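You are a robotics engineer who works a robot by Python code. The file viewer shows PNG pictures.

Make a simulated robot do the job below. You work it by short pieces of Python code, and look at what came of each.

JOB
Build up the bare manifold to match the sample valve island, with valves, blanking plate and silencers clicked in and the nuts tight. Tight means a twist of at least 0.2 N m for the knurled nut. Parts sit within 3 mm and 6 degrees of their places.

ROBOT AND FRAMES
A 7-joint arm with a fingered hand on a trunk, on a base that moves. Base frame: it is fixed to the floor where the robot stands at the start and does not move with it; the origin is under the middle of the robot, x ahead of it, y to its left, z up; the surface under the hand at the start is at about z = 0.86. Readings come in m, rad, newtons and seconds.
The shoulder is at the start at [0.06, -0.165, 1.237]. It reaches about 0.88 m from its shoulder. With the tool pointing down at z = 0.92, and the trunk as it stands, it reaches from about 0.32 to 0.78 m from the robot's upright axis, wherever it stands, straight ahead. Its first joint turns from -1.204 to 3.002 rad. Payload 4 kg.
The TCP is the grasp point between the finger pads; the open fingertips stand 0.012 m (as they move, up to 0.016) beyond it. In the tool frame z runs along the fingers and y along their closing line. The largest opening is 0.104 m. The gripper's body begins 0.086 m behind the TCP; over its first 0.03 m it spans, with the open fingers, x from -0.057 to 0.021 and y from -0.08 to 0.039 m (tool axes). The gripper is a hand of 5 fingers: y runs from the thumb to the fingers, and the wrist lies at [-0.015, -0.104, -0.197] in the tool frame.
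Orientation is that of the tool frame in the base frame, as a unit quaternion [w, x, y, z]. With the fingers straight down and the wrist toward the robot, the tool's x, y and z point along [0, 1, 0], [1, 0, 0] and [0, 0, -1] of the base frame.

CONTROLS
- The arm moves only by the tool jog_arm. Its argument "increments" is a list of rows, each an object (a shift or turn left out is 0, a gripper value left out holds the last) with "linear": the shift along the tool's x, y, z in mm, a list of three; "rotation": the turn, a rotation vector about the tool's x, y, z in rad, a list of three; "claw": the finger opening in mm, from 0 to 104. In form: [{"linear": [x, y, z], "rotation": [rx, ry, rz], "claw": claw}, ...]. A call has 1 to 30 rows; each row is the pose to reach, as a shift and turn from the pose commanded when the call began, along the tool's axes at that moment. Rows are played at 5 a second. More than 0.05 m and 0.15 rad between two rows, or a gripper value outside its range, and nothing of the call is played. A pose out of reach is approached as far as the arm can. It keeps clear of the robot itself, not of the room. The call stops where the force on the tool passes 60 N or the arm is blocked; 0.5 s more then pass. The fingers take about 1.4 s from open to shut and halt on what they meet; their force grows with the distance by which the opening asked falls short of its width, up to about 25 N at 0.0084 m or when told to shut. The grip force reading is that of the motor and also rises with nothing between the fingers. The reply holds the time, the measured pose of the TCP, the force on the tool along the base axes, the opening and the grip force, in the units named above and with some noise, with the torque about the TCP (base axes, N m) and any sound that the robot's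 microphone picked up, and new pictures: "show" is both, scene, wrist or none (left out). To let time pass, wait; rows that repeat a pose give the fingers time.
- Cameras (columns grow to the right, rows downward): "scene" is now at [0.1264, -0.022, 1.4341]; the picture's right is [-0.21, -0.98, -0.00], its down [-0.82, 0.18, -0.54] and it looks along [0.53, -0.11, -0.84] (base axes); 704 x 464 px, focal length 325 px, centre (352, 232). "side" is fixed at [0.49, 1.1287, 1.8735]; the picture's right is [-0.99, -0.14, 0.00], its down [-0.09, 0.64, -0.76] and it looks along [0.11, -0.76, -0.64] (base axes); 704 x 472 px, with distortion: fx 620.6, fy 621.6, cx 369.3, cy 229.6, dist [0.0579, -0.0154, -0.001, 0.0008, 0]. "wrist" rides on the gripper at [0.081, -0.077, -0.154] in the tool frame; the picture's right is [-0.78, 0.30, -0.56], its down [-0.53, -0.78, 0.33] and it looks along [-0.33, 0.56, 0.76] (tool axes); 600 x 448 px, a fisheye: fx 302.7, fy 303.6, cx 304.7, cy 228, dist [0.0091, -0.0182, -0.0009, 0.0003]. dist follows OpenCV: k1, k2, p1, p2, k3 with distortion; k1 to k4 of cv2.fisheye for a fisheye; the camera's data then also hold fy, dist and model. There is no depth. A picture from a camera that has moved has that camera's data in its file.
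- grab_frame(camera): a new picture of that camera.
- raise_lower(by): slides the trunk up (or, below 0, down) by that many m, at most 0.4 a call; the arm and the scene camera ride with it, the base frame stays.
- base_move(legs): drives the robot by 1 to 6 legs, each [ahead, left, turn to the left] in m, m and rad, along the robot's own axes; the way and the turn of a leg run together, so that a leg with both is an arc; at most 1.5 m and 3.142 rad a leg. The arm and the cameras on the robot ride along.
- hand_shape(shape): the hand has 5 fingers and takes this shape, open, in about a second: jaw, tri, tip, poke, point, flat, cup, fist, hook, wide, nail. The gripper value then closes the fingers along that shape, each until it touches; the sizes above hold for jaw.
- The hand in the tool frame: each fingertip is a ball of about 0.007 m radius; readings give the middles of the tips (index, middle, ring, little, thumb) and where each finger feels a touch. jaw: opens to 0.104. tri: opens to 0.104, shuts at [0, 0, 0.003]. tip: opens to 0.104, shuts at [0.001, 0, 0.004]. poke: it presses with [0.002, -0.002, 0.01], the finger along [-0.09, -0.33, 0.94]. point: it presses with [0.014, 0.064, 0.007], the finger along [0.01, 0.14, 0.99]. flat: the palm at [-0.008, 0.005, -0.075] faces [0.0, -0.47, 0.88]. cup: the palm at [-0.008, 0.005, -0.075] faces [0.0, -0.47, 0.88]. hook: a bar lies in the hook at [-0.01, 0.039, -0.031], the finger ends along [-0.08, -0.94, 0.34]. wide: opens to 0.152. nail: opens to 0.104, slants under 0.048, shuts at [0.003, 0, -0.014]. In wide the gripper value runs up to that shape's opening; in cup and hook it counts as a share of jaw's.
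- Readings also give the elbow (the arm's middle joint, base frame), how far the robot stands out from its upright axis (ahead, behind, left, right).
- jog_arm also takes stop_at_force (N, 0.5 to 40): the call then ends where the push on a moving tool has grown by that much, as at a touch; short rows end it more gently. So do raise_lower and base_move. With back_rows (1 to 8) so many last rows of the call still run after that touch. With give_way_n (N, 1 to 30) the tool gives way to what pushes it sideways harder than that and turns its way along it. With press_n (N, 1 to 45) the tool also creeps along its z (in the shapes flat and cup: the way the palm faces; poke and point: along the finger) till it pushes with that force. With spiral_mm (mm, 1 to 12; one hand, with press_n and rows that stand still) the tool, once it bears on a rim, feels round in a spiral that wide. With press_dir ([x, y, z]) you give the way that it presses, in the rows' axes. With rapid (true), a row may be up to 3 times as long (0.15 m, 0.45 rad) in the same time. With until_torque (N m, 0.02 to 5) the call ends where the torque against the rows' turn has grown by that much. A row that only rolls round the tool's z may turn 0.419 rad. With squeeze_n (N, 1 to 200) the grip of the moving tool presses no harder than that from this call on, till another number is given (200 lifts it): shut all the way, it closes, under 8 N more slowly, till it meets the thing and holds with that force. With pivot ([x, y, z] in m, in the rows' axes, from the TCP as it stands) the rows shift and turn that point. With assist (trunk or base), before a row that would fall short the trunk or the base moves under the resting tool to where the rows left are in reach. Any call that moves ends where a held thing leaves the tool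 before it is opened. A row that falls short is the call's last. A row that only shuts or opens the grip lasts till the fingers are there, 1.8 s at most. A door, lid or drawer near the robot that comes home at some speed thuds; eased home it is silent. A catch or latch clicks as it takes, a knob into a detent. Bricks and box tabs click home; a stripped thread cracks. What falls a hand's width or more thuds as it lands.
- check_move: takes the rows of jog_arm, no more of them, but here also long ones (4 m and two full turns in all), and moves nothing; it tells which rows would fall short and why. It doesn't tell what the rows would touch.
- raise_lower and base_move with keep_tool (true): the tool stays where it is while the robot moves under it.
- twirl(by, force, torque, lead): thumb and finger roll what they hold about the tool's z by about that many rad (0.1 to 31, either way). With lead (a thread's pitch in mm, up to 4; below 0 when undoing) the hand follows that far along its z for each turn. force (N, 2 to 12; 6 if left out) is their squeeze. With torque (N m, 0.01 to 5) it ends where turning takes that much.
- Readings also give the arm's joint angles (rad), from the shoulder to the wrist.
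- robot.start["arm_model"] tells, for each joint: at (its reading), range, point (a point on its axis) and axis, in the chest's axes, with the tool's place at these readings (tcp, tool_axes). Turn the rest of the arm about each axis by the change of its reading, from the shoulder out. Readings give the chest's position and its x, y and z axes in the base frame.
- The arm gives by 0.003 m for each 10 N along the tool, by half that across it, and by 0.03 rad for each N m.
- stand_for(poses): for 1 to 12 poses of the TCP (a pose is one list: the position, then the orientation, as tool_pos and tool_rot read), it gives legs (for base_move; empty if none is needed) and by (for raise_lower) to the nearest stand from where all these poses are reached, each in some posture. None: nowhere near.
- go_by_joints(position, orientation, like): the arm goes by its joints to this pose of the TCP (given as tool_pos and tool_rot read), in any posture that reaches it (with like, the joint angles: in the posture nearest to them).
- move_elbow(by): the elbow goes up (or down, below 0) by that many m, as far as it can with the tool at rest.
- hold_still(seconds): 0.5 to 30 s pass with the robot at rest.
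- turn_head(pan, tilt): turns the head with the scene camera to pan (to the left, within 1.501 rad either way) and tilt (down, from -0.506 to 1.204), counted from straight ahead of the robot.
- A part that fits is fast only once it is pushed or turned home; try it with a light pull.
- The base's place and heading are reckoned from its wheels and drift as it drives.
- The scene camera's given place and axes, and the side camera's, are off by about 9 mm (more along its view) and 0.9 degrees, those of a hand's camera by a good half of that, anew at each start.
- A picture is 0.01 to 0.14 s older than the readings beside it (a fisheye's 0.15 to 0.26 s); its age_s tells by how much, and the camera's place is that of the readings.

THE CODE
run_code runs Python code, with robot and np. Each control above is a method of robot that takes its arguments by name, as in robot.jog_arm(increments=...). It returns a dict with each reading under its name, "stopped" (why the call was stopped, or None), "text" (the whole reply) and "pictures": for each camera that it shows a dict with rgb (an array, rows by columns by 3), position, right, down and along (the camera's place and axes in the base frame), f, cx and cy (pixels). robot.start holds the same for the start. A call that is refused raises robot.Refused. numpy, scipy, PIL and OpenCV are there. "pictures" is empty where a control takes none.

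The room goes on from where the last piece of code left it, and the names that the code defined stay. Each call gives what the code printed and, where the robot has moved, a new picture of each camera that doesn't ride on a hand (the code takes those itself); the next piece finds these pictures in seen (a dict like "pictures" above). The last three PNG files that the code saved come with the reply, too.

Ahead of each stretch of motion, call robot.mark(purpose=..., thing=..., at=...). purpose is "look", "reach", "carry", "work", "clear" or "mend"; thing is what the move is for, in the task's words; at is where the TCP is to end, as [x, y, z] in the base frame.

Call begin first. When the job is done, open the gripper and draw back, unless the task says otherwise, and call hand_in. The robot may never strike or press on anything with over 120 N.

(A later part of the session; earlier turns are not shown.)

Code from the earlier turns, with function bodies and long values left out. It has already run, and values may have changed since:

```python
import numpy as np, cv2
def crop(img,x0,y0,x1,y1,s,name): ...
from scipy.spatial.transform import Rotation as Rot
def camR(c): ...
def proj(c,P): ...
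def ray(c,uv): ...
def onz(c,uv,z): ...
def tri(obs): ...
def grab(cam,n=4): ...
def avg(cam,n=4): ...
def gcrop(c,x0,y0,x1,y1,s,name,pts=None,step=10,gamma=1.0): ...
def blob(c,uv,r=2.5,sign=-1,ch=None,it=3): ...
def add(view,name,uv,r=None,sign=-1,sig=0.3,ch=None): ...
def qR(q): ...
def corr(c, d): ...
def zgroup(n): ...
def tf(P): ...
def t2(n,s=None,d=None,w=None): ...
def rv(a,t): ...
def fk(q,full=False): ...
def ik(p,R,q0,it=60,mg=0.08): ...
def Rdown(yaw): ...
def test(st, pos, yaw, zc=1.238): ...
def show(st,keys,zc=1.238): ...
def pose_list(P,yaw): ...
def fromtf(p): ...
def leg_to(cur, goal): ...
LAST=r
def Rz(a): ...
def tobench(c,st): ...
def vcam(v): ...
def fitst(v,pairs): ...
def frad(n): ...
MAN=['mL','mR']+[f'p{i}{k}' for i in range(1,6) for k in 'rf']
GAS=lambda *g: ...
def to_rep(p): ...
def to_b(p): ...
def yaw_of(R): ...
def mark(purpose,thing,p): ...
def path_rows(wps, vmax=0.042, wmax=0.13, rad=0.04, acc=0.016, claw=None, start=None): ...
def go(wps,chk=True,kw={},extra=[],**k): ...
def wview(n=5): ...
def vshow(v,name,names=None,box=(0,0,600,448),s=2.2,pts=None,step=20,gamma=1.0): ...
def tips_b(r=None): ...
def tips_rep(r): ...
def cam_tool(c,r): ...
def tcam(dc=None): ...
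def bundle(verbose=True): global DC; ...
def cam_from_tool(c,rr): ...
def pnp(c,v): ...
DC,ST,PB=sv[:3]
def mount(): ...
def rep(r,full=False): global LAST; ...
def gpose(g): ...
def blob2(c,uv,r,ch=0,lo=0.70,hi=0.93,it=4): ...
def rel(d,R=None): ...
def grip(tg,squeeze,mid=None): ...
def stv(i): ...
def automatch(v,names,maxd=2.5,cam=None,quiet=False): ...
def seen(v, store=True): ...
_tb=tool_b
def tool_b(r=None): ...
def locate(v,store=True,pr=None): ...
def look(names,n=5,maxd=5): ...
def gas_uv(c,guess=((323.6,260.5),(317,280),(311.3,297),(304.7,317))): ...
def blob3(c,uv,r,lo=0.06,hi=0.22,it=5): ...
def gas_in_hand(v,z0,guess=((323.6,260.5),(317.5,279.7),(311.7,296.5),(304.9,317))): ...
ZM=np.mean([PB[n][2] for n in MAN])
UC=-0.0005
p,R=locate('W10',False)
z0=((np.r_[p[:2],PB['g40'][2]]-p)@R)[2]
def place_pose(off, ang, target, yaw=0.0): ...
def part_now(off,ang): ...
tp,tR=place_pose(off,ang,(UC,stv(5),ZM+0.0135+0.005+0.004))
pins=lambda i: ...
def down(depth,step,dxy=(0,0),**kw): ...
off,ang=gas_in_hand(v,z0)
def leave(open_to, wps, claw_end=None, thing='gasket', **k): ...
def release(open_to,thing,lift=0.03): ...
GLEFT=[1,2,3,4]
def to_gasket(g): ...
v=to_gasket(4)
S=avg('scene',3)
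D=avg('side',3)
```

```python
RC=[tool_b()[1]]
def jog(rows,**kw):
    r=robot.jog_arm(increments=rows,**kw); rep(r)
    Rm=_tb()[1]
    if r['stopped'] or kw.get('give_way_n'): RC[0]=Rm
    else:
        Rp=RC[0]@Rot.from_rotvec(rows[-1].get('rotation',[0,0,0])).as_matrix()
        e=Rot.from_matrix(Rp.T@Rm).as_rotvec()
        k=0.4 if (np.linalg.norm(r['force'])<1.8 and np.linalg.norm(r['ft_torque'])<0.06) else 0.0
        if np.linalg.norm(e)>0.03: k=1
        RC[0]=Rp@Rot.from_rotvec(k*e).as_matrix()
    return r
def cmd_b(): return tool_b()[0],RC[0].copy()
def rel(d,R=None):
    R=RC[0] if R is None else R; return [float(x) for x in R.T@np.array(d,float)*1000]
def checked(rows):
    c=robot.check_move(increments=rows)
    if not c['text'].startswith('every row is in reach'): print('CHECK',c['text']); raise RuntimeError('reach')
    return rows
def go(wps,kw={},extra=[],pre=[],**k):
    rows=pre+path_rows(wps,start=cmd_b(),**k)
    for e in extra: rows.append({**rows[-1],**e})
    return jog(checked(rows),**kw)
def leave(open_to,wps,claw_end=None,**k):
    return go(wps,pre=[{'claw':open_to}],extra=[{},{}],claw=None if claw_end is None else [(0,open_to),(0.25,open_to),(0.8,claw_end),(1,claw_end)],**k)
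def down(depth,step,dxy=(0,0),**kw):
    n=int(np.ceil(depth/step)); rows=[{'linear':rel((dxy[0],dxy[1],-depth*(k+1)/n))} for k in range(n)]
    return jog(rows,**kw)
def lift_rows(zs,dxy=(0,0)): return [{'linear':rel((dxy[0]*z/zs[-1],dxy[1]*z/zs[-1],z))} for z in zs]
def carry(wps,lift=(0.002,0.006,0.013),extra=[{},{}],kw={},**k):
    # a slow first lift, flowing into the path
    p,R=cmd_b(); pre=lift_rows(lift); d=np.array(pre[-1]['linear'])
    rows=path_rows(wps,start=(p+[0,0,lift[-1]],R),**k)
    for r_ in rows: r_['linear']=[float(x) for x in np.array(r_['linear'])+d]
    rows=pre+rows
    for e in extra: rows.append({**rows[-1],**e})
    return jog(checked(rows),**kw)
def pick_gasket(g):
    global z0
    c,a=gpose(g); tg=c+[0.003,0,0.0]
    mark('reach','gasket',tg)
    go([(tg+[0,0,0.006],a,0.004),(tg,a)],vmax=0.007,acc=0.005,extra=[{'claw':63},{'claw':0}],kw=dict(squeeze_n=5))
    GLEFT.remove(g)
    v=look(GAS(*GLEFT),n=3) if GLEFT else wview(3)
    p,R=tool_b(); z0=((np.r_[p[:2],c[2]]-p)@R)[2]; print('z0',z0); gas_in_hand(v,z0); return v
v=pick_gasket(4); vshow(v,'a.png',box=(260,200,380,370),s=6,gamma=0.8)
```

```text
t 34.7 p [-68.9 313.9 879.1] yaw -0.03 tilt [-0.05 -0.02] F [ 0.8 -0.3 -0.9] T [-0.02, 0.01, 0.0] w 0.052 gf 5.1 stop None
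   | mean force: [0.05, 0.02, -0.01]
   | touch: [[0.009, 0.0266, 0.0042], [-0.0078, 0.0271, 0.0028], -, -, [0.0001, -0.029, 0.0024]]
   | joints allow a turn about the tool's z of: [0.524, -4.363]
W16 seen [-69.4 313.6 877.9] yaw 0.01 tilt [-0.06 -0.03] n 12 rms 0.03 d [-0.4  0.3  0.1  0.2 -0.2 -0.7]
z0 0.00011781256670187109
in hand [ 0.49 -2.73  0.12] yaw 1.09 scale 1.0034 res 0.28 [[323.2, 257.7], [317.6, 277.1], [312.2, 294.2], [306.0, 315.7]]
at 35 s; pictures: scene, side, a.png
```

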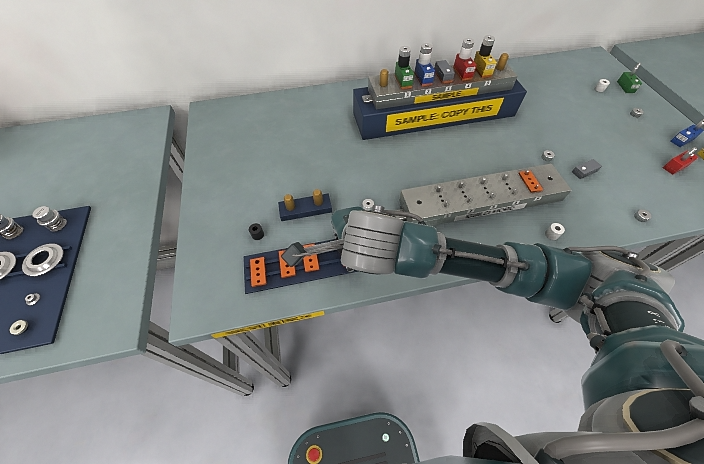

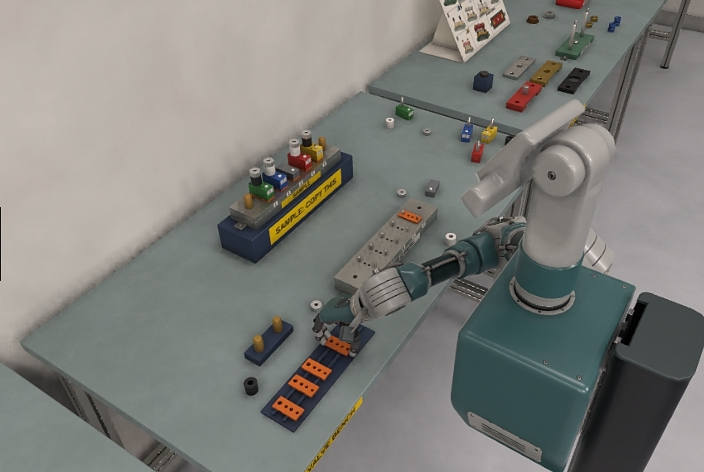

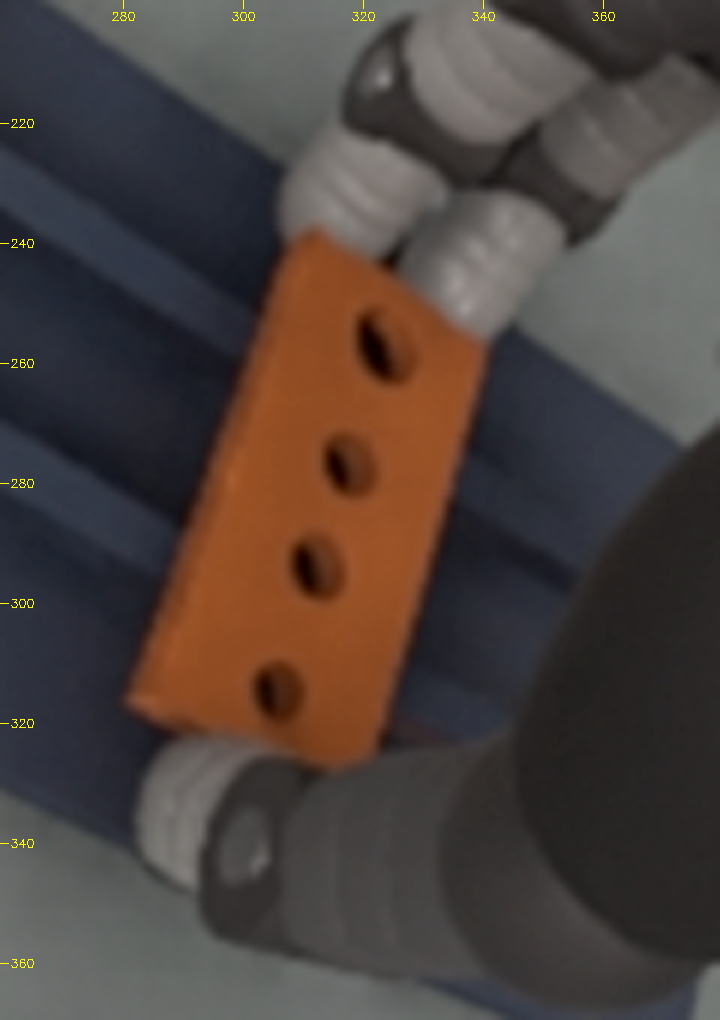

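```python
def man_feats(i): return MAN[:1]+[f'p{k}{s}' for k in range(1,i) for s in 'rf']
def carry_gasket(i,v):
    off,ang=gas_in_hand(v,z0); tp,tR=place_pose(off,ang,(UC,stv(i),ZM+0.0135+0.005+0.009)); p,R=tool_b()
    mark('carry','gasket',tp-[0,0,0.017])
    carry([(np.r_[p[:2],0.955],tR,0.045),(tp+[0,0,0.03],tR,0.03),(tp,tR)],acc=0.011)
    if LAST['stopped']: raise RuntimeError('stopped')
    v=look(man_feats(i)); off,ang=gas_in_hand(v,z0); print('part',part_now(off,ang),stv(i)); return v,off,ang
def set_gasket(i,off,ang):
    tp,tR=place_pose(off,ang,(UC,stv(i),ZM+0.0135+0.005+0.004)); end=np.r_[tp[:2],ZM+0.0105]
    go([(tp,tR,0.002),(end,tR)],vmax=0.0035,acc=0.003,kw=dict(stop_at_force=3))
    v=wview(3); return v
v,off,ang=carry_gasket(4,v); vshow(v,'a.png',MAN,box=(120,150,380,370),s=4,gamma=0.8,pts=pins(3)+pins(4))
```

```text
in hand [ 0.49 -2.73  0.12] yaw 1.09 scale 1.0034 res 0.28 [[323.2, 257.7], [317.6, 277.1], [312.2, 294.2], [306.0, 315.7]]
t 38.8 p [  5.1 -51.5 925.5] yaw -1.12 tilt [0.2 0.1] F [ 0.1 -0.2 -0.6] T [0.02, -0.04, 0.0] w 0.0515 gf 5.0 stop None
   | mean force: [-0.07, 0.01, 0.05]
   | touch: [[0.0088, 0.0273, 0.004], [-0.0088, 0.0274, 0.0031], -, -, [0.0, -0.0283, 0.0026]]
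   | joints allow a turn about the tool's z of: [2.793, -2.967]
W17 seen [  4.1 -49.9 925.2] yaw -1.12 tilt [0.19 0.11] n 7 rms 0.05 d [-0.1  0.2 -0.2 -0.  -0.2  0. ]
in hand [ 1.15 -3.66  0.12] yaw 0.77 scale 1.0042 res 0.19 [[322.2, 258.1], [316.5, 278.3], [310.8, 295.2], [304.5, 316.3]]
part (array([ 0.0005, -0.0487,  0.925 ]), np.float64(-0.34610608986466207)) -0.04982277813448342
at 39 s; pictures: scene, side, a.png
```

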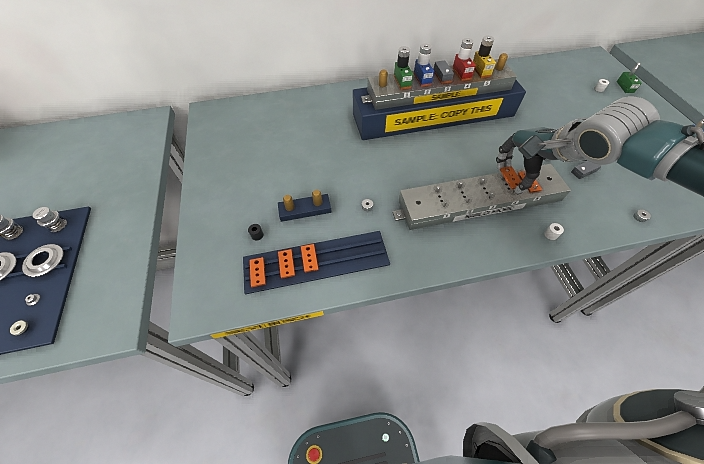

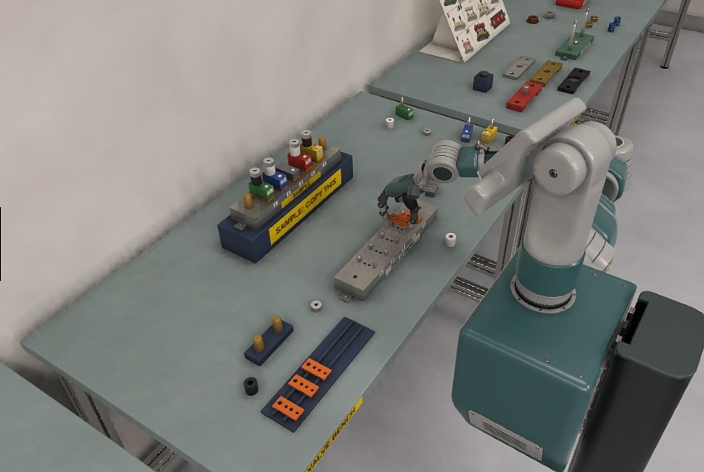

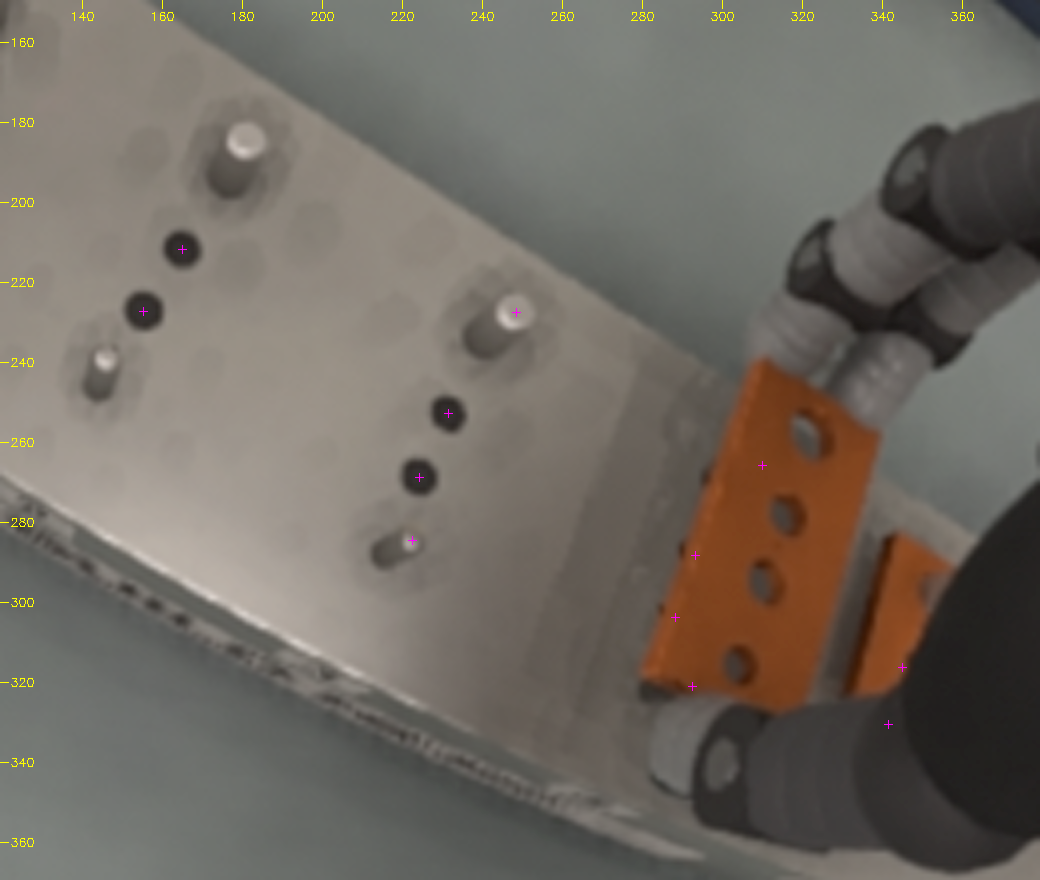

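```python
off,ang=gas_in_hand(v,z0+0.0006)
v=set_gasket(4,off,ang); vshow(v,'a.png',box=(240,200,380,370),s=5,gamma=0.8)
```

```text
in hand [ 0.8  -3.35  0.72] yaw 0.77 scale 1.0083 res 0.19 [[322.2, 258.1], [316.5, 278.3], [310.8, 295.2], [304.5, 316.3]]
t 40.6 p [  1.9 -51.8 908.6] yaw -0.65 tilt [0.26 0.09] F [ 2.3 -0.2  0.2] T [-0.01, -0.03, 0.02] w 0.0516 gf 5.7 stop None
   | touch: [[0.0092, 0.0266, 0.004], [-0.0085, 0.0276, 0.0043], -, -, [0.0002, -0.0288, 0.0034]]
   | joints allow a turn about the tool's z of: [2.793, -2.793]
at 41 s; pictures: scene, side, a.png
```

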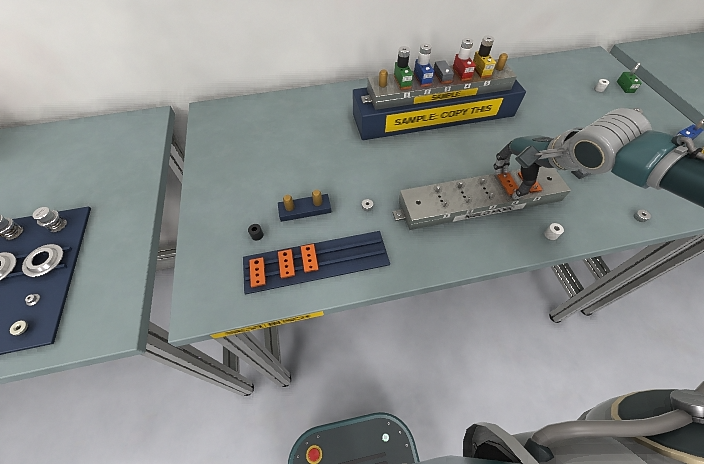

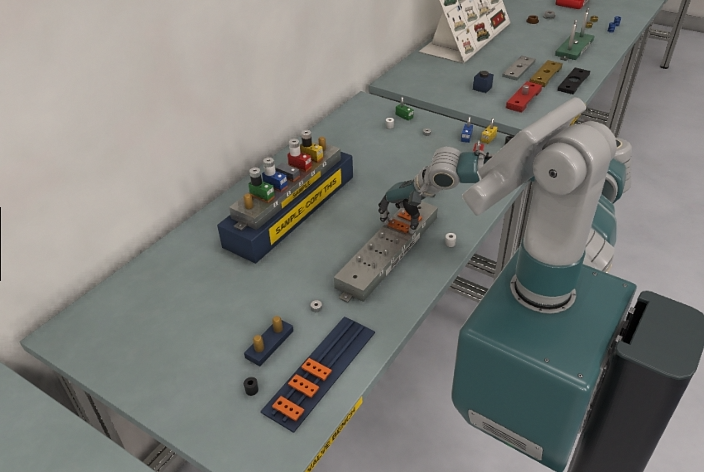

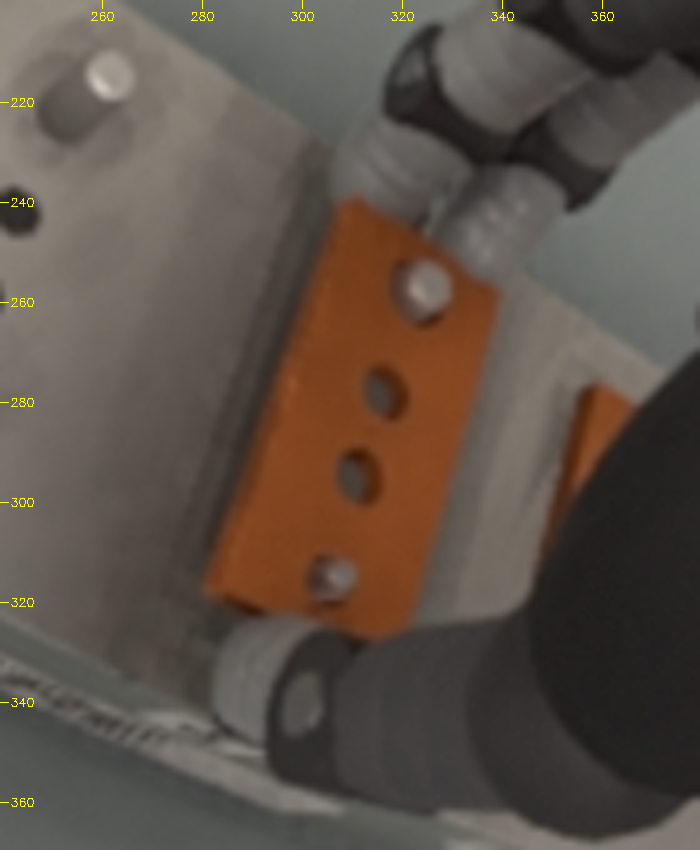

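```python
v=to_gasket(3)
S=avg('scene',2); gcrop(S,440,150,580,220,8,'b.png')
v=pick_gasket(3)
assert 0.049<LAST['width']<0.056
v,off,ang=carry_gasket(3,v); vshow(v,'a.png',MAN,box=(120,150,380,370),s=4,gamma=0.8,pts=pins(3)+pins(2))
```

```text
t 45.3 p [-66.1 385.4 898.5] yaw 0.05 tilt [ 0.2  -0.22] F [-0.   0.1  0.2] T [-0.01, 0.0, 0.01] w 0.0715 gf 0.1 stop None
   | mean force: [0.25, 0.21, -0.41]
   | joints allow a turn about the tool's z of: [0.349, -4.363]
W19 seen [-65.6 385.7 898.5] yaw 0.01 tilt [ 0.19 -0.21] n 12 rms 0.09 d [-0.7  0.3 -0.3 -0.4  0.   0.5]
t 48.4 p [-63.  386.8 877.4] yaw 0.01 tilt [ 0.1 -0.1] F [-0.2 -0.2 -0.9] T [0.04, -0.02, 0.01] w 0.0521 gf 5.2 stop None
   | mean force: [-0.08, -0.27, -0.36]
   | touch: [[0.0086, 0.0277, 0.0038], [-0.0078, 0.0273, 0.0043], -, -, [0.0001, -0.029, 0.0032]]
   | joints allow a turn about the tool's z of: [0.524, -4.363]
W20 seen [-64.6 386.5 876.9] yaw 0.03 tilt [ 0.12 -0.11] n 8 rms 0.05 d [-0.1 -0.7  0.1  0.5  0.3 -0.3]
z0 -0.0008982744908572646
in hand [-0.24 -4.56 -0.9 ] yaw 0.99 scale 1.0075 res 0.16 [[324.4, 259.9], [318.6, 280.0], [313.3, 297.4], [306.9, 318.7]]
in hand [-0.24 -4.56 -0.9 ] yaw 0.99 scale 1.0075 res 0.16 [[324.4, 259.9], [318.6, 280.0], [313.3, 297.4], [306.9, 318.7]]
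t 52.6 p [  3.8  -0.4 925.1] yaw -0.74 tilt [ 0.06 -0.02] F [ 0.2 -0.5 -0.1] T [-0.04, 0.0, -0.01] w 0.0505 gf 5.3 stop None
   | mean force: [0.23, -0.07, -0.41]
   | touch: [[0.0089, 0.0264, 0.0043], [-0.008, 0.027, 0.0045], -, -, [-0.0004, -0.0289, 0.0027]]
   | joints allow a turn about the tool's z of: [2.618, -3.142]
W21 seen [  2.8   0.7 923.2] yaw -0.73 tilt [ 0.07 -0.02] n 5 rms 0.05 d [-0.  -0.4  0.2  0.2  0.2 -0.1]
in hand [ 0.34 -3.42 -0.9 ] yaw 0.57 scale 0.9922 res 0.11 [[324.2, 258.5], [318.4, 278.2], [313.0, 295.1], [306.7, 315.9]]
part (array([-0.0006,  0.0011,  0.9241]), np.float64(-0.161632586003056)) 8.299240217721466e-05
at 53 s; pictures: scene, side, b.png, a.png
```

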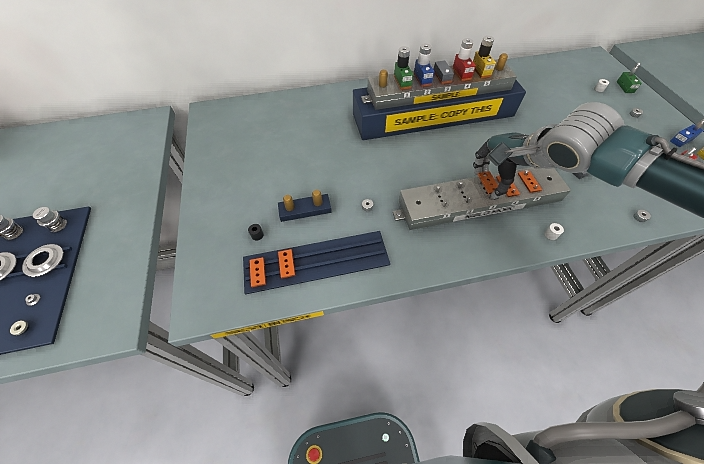

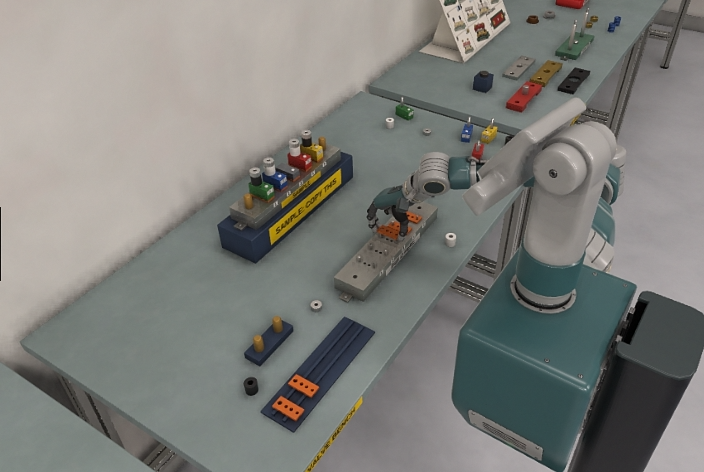

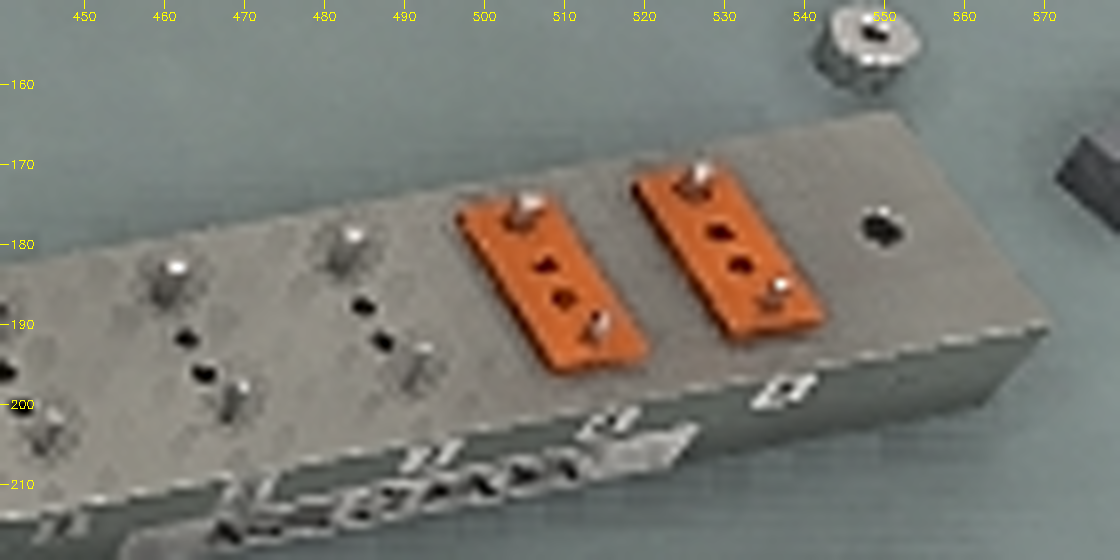

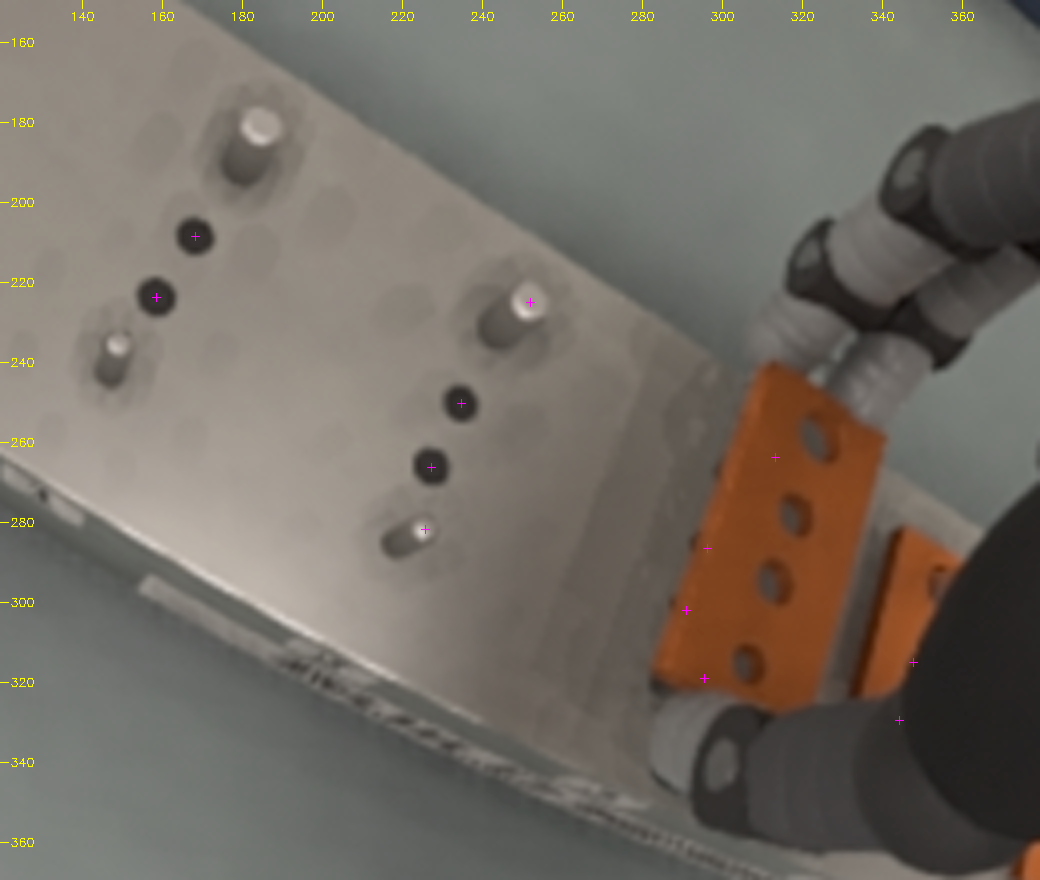

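```python
off,ang=gas_in_hand(v,-0.0003)
v=set_gasket(3,off,ang); vshow(v,'a.png',box=(240,200,380,370),s=5,gamma=0.8)
```

```text
in hand [-0.02 -3.11 -0.3 ] yaw 0.57 scale 0.9962 res 0.11 [[324.2, 258.5], [318.4, 278.2], [313.0, 295.1], [306.7, 315.9]]
t 54.1 p [  4.    0.3 907.1] yaw -0.79 tilt [0.05 0.06] F [-0.3 -0.5  0.4] T [0.01, -0.03, 0.02] w 0.0515 gf 5.4 stop None
   | touch: [[0.0103, 0.0285, 0.0063], [-0.009, 0.0257, 0.0033], -, -, [0.0009, -0.0301, 0.003]]
   | joints allow a turn about the tool's z of: [2.618, -3.142]
at 54 s; pictures: scene, side, a.png
```

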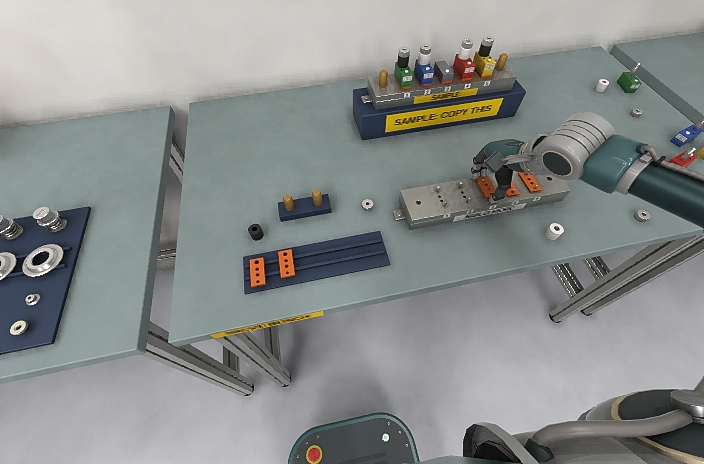

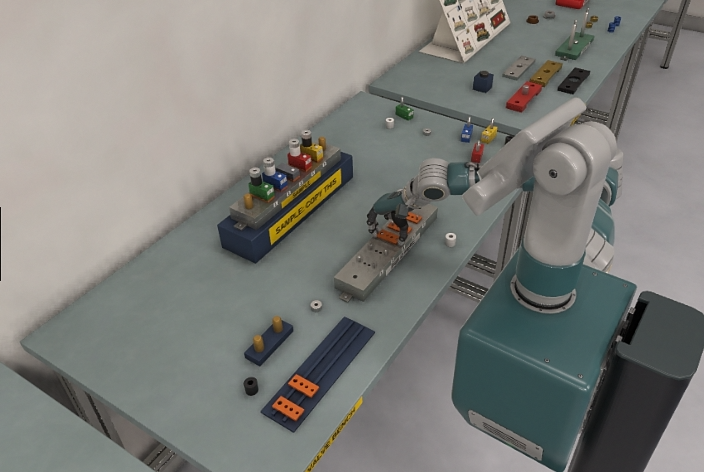

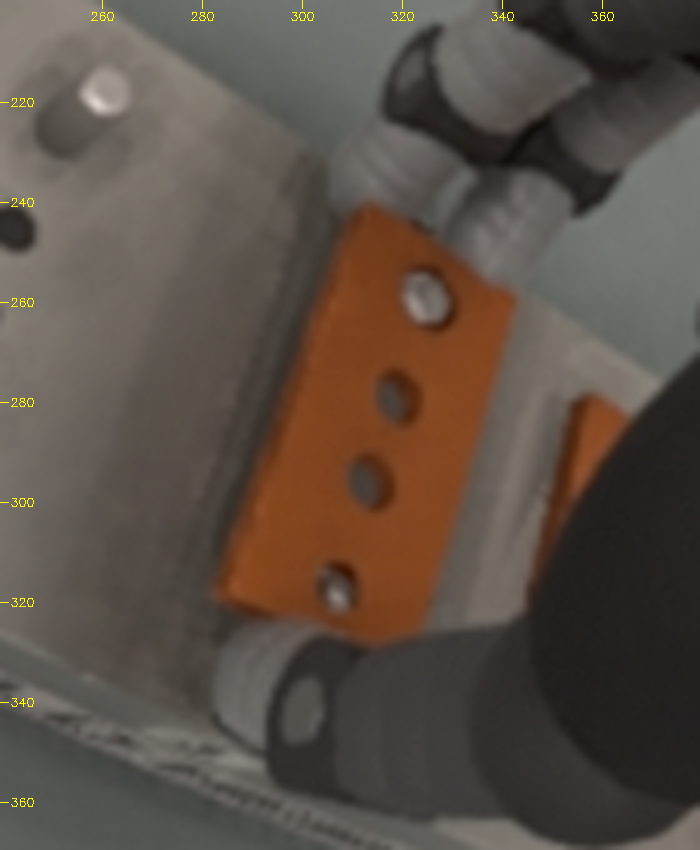

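```python
v=to_gasket(2)
S=avg('scene',2); gcrop(S,440,150,580,220,8,'b.png')
v=pick_gasket(2)
assert 0.049<LAST['width']<0.056
v,off,ang=carry_gasket(2,v); vshow(v,'a.png',MAN,box=(120,150,380,370),s=4,gamma=0.8,pts=pins(1)+pins(2))
```

```text
t 58.9 p [-67.6 432.4 898.8] yaw 0.15 tilt [-0.14 -0.02] F [ 0.7 -0.8  0.3] T [-0.02, 0.02, 0.0] w 0.0676 gf 0.0 stop None
   | mean force: [0.43, 0.36, -0.15]
   | joints allow a turn about the tool's z of: [0.349, -4.363]
W23 seen [-68.1 431.3 898.2] yaw 0.13 tilt [-0.1  -0.06] n 8 rms 0.12 d [ 0.9 -1.5  0.8  0.2  1.   0.1]
t 61.5 p [-67.9 429.  877.8] yaw 0.17 tilt [-0.06 -0.08] F [-0.1 -0.4 -0.2] T [0.01, 0.0, 0.01] w 0.053 gf 5.1 stop None
   | mean force: [0.03, -0.06, 0.18]
   | touch: [[0.0082, 0.0269, 0.0044], [-0.0082, 0.0274, 0.0044], -, -, [-0.0003, -0.0294, 0.003]]
   | joints allow a turn about the tool's z of: [0.349, -4.363]
W24 seen [-67.5 429.8 877.5] yaw 0.15 tilt [-0.07 -0.09] n 4 rms 0.07 d [ 0.1  1.6  0.7 -0.5  0.1  0. ]
z0 -0.00030537563139761744
in hand [ 1.14 -3.95 -0.31] yaw 1.32 scale 1.0147 res 0.16 [[322.5, 258.2], [316.5, 278.2], [311.2, 295.5], [305.0, 317.4]]
in hand [ 1.14 -3.95 -0.31] yaw 1.32 scale 1.0147 res 0.16 [[322.5, 258.2], [316.5, 278.2], [311.2, 295.5], [305.0, 317.4]]
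t 65.6 p [  4.1  49.2 924.6] yaw -1.58 tilt [0.17 0.17] F [-0.3  0.2 -0.8] T [0.02, -0.01, 0.04] w 0.052 gf 4.9 stop None
   | mean force: [-0.48, -0.19, -0.11]
   | touch: [[0.0088, 0.0261, 0.0037], [-0.0091, 0.0268, 0.0035], -, -, [-0.0004, -0.0295, 0.0035]]
   | joints allow a turn about the tool's z of: [2.443, -3.316]
W25 seen [  3.7  50.2 922.5] yaw -1.49 tilt [0.17 0.15] n 3 rms 0.21 d [-0.6 -0.5  0.2  0.8 -0.1 -1.4]
in hand [ 1.35 -3.24 -0.31] yaw 1.40 scale 1.0038 res 0.11 [[322.3, 257.2], [316.6, 277.2], [311.4, 294.2], [305.1, 315.7]]
part (array([0.0005, 0.0516, 0.9228]), np.float64(-0.0893199013557941)) 0.04996361997946398
at 66 s; pictures: scene, side, b.png, a.png
```

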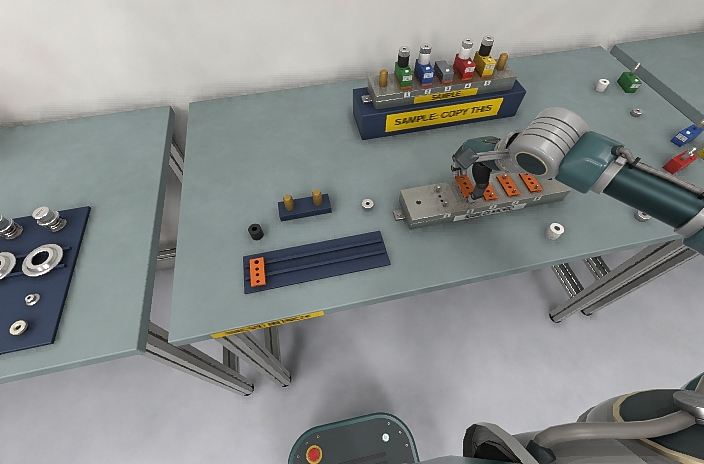

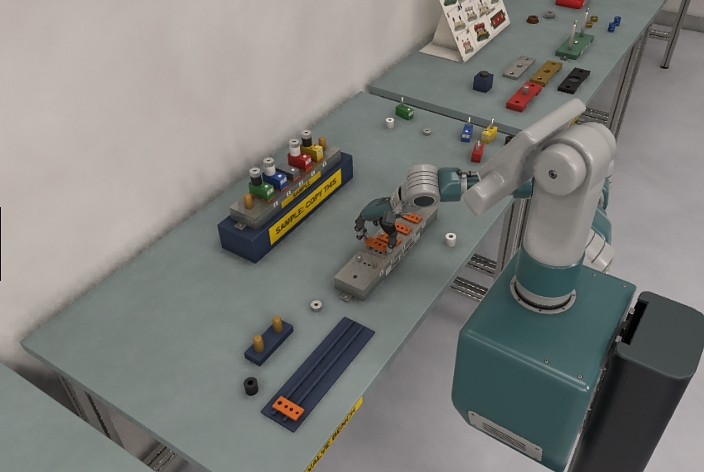

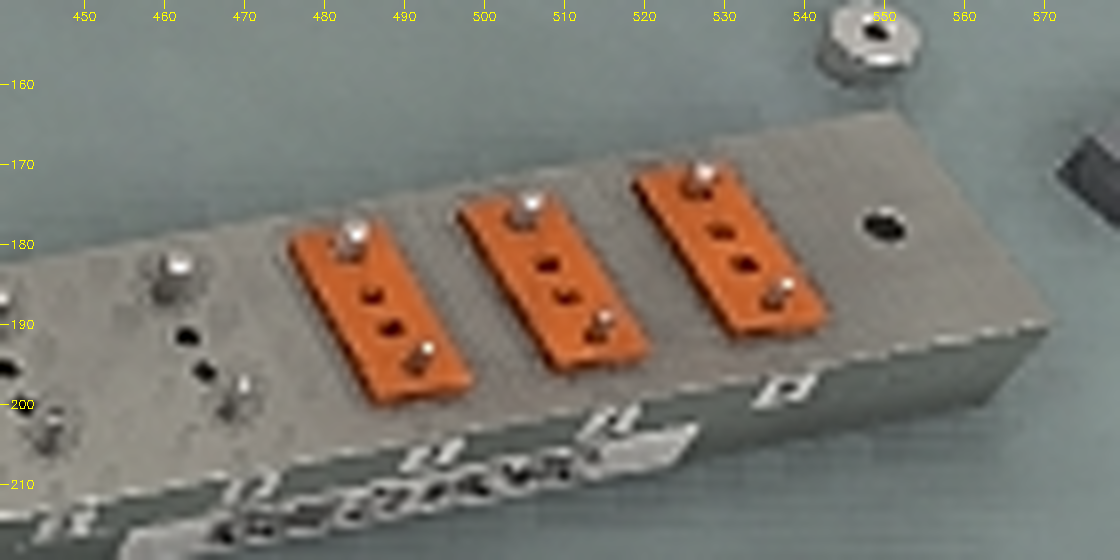

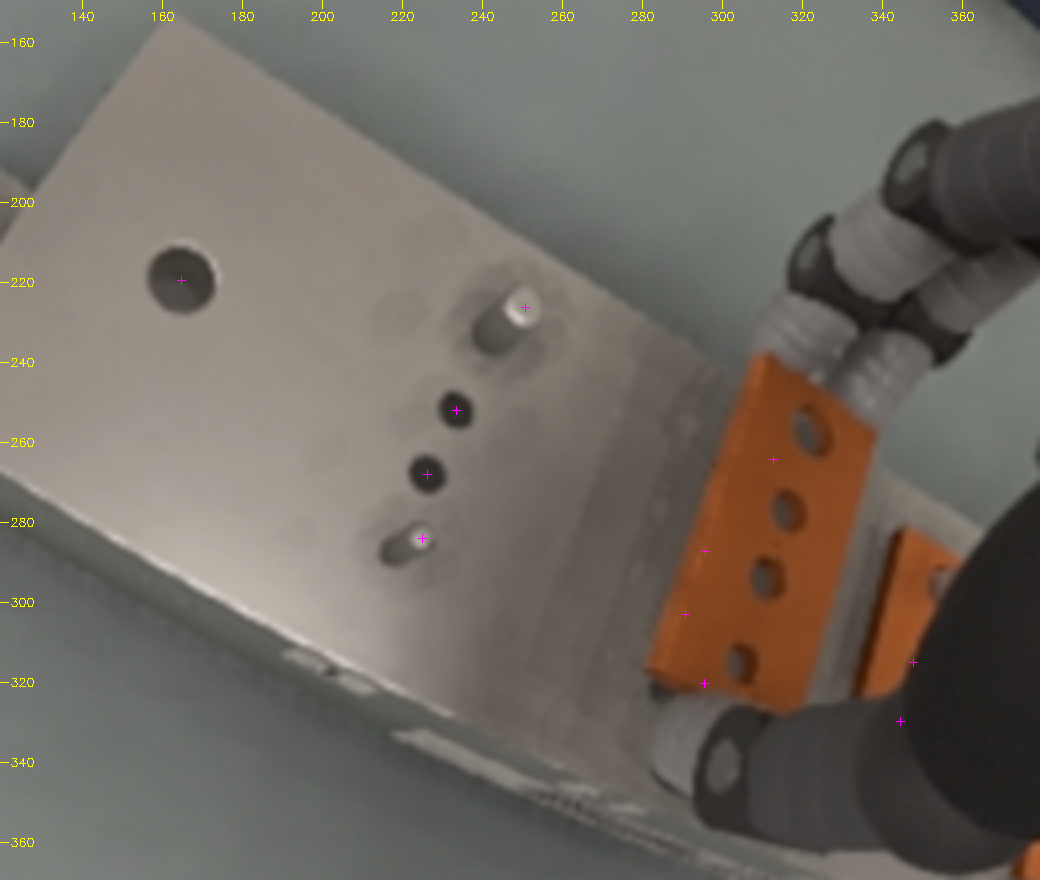

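```python
_frad=frad
def frad(n):
    if n[0]=='m': return .0060,-1,None,0.25
    if n[0]=='p': return .0030,-1,None,0.25
    return _frad(n)
automatch(v,man_feats(2),2); locate(v); off,ang=gas_in_hand(v,z0); print(part_now(off,ang))
v=set_gasket(2,off,ang); vshow(v,'a.png',box=(240,200,380,370),s=5,gamma=0.8)
```

```text
W25 seen [  3.8  50.2 922.5] yaw -1.49 tilt [0.17 0.15] n 3 rms 0.21 d [-0.6 -0.5  0.2  0.8 -0.1 -1.4]
in hand [ 1.35 -3.24 -0.31] yaw 1.40 scale 1.0038 res 0.11 [[322.3, 257.2], [316.6, 277.2], [311.4, 294.2], [305.1, 315.7]]
(array([0.0005, 0.0516, 0.9228]), np.float64(-0.09061625783208362))
t 67.0 p [  4.6  47.9 910.5] yaw -1.47 tilt [0.3  0.14] F [-1.2  0.5  0.3] T [0.04, -0.02, 0.02] w 0.052 gf 4.9 stop None
   | touch: [[0.0095, 0.0266, 0.0042], [-0.0088, 0.0273, 0.004], -, -, [0.0, -0.0294, 0.0033]]
   | joints allow a turn about the tool's z of: [2.443, -3.316]
at 67 s; pictures: scene, side, a.png
```

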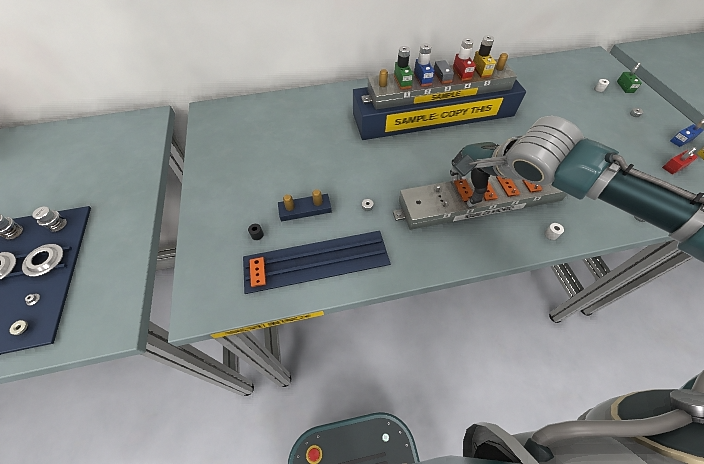

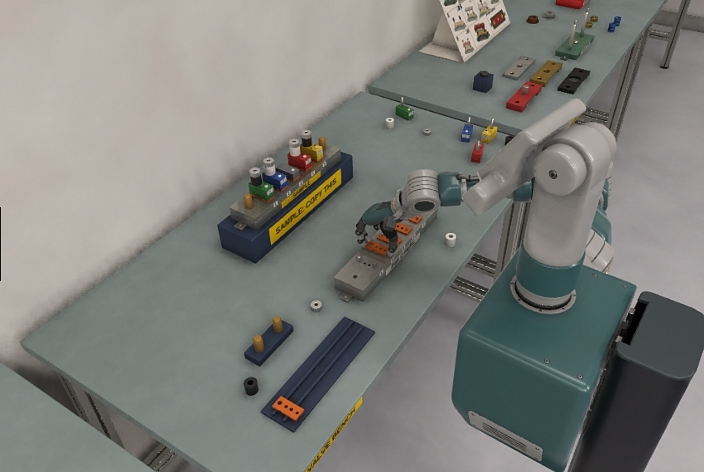

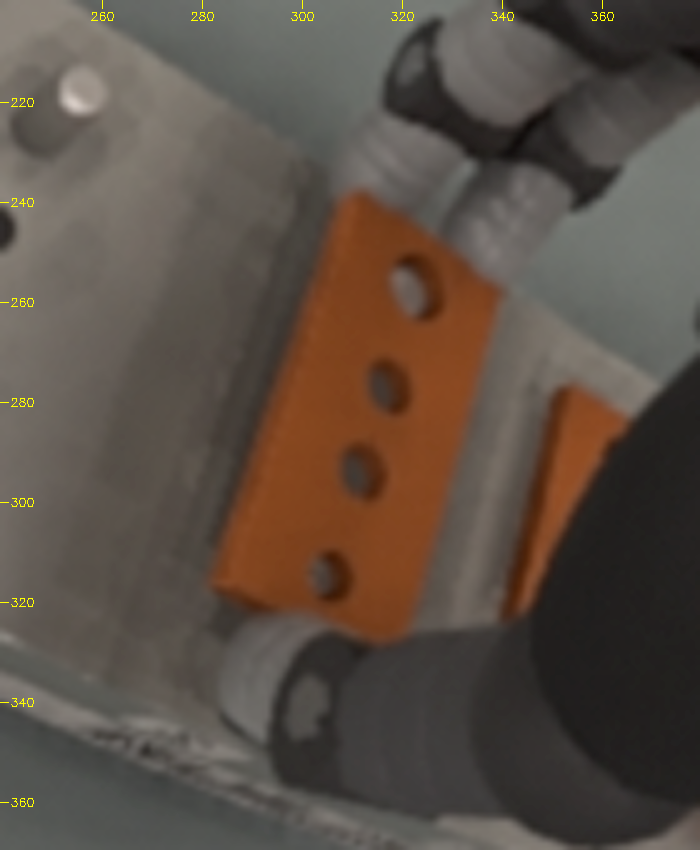

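```python
v=to_gasket(1); vshow(v,'c.png',GAS(1)+['cK1'],s=2)
S=avg('scene',2); gcrop(S,420,150,580,220,8,'b.png')
v=pick_gasket(1)
assert 0.049<LAST['width']<0.056
z0=0.0
v,off,ang=carry_gasket(1,v); vshow(v,'a.png',MAN+['nA'],box=(60,100,380,370),s=4,gamma=0.8,pts=pins(1)+pins(2))
```

```text
t 71.8 p [-73.6 485.2 897.1] yaw 0.16 tilt [-0.16 -0.03] F [-0.6 -1.   1.1] T [-0.01, -0.01, -0.02] w 0.0683 gf 0.1 stop None
   | mean force: [-0.26, 0.07, -0.38]
   | joints allow a turn about the tool's z of: [0.349, -4.363]
W27 seen [-74.6 484.4 896.6] yaw 0.13 tilt [-0.14 -0.06] n 4 rms 0.15 d [ 1.3  1.  -1.2 -0.3  0.7  0.3]
t 74.2 p [-75.  486.1 877.8] yaw 0.15 tilt [-0.04 -0.12] F [-0.1  0.   0.9] T [-0.01, 0.01, 0.0] w 0.0529 gf 4.5 stop None
   | mean force: [0.1, 0.02, 0.08]
   | touch: [[0.01, 0.0289, 0.0047], [-0.0089, 0.0282, 0.0046], -, -, [0.0003, -0.0268, 0.0028]]
   | joints allow a turn about the tool's z of: [0.349, -4.363]
z0 -6.011935901444201e-06
in hand [-0.83 -1.9  -0.01] yaw 0.55 scale 1.0224 res 0.11 [[325.6, 256.9], [319.6, 277.2], [314.2, 294.2], [307.9, 315.5]]
in hand [-0.83 -1.89  0.  ] yaw 0.55 scale 1.0224 res 0.11 [[325.6, 256.9], [319.6, 277.2], [314.2, 294.2], [307.9, 315.5]]
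t 78.3 p [  4.3 101.3 924.7] yaw -0.47 tilt [-0.17  0.04] F [-0.4 -0.1 -0.3] T [0.0, 0.02, 0.02] w 0.0521 gf 5.4 stop None
   | mean force: [-0.18, 0.3, 0.0]
   | touch: [[0.0093, 0.0279, 0.0042], [-0.0094, 0.0291, 0.0035], -, -, [-0.0006, -0.0283, 0.0029]]
   | joints allow a turn about the tool's z of: [2.269, -3.491]
W29 seen [  2.1 100.7 923.5] yaw -0.47 tilt [-0.16  0.04] n 1 rms 0.00 d [ 0.2 -0.1  0.1  0.1  0.1  0. ]
in hand [-1.09 -1.26  0.  ] yaw 1.56 scale 1.0159 res 0.11 [[325.7, 256.3], [320.0, 276.5], [315.2, 293.5], [308.9, 314.8]]
part (array([0.0008, 0.0996, 0.9235]), np.float64(1.0954986440282388)) 0.0997535519885279
at 78 s; pictures: scene, side, c.png, b.png, a.png
```

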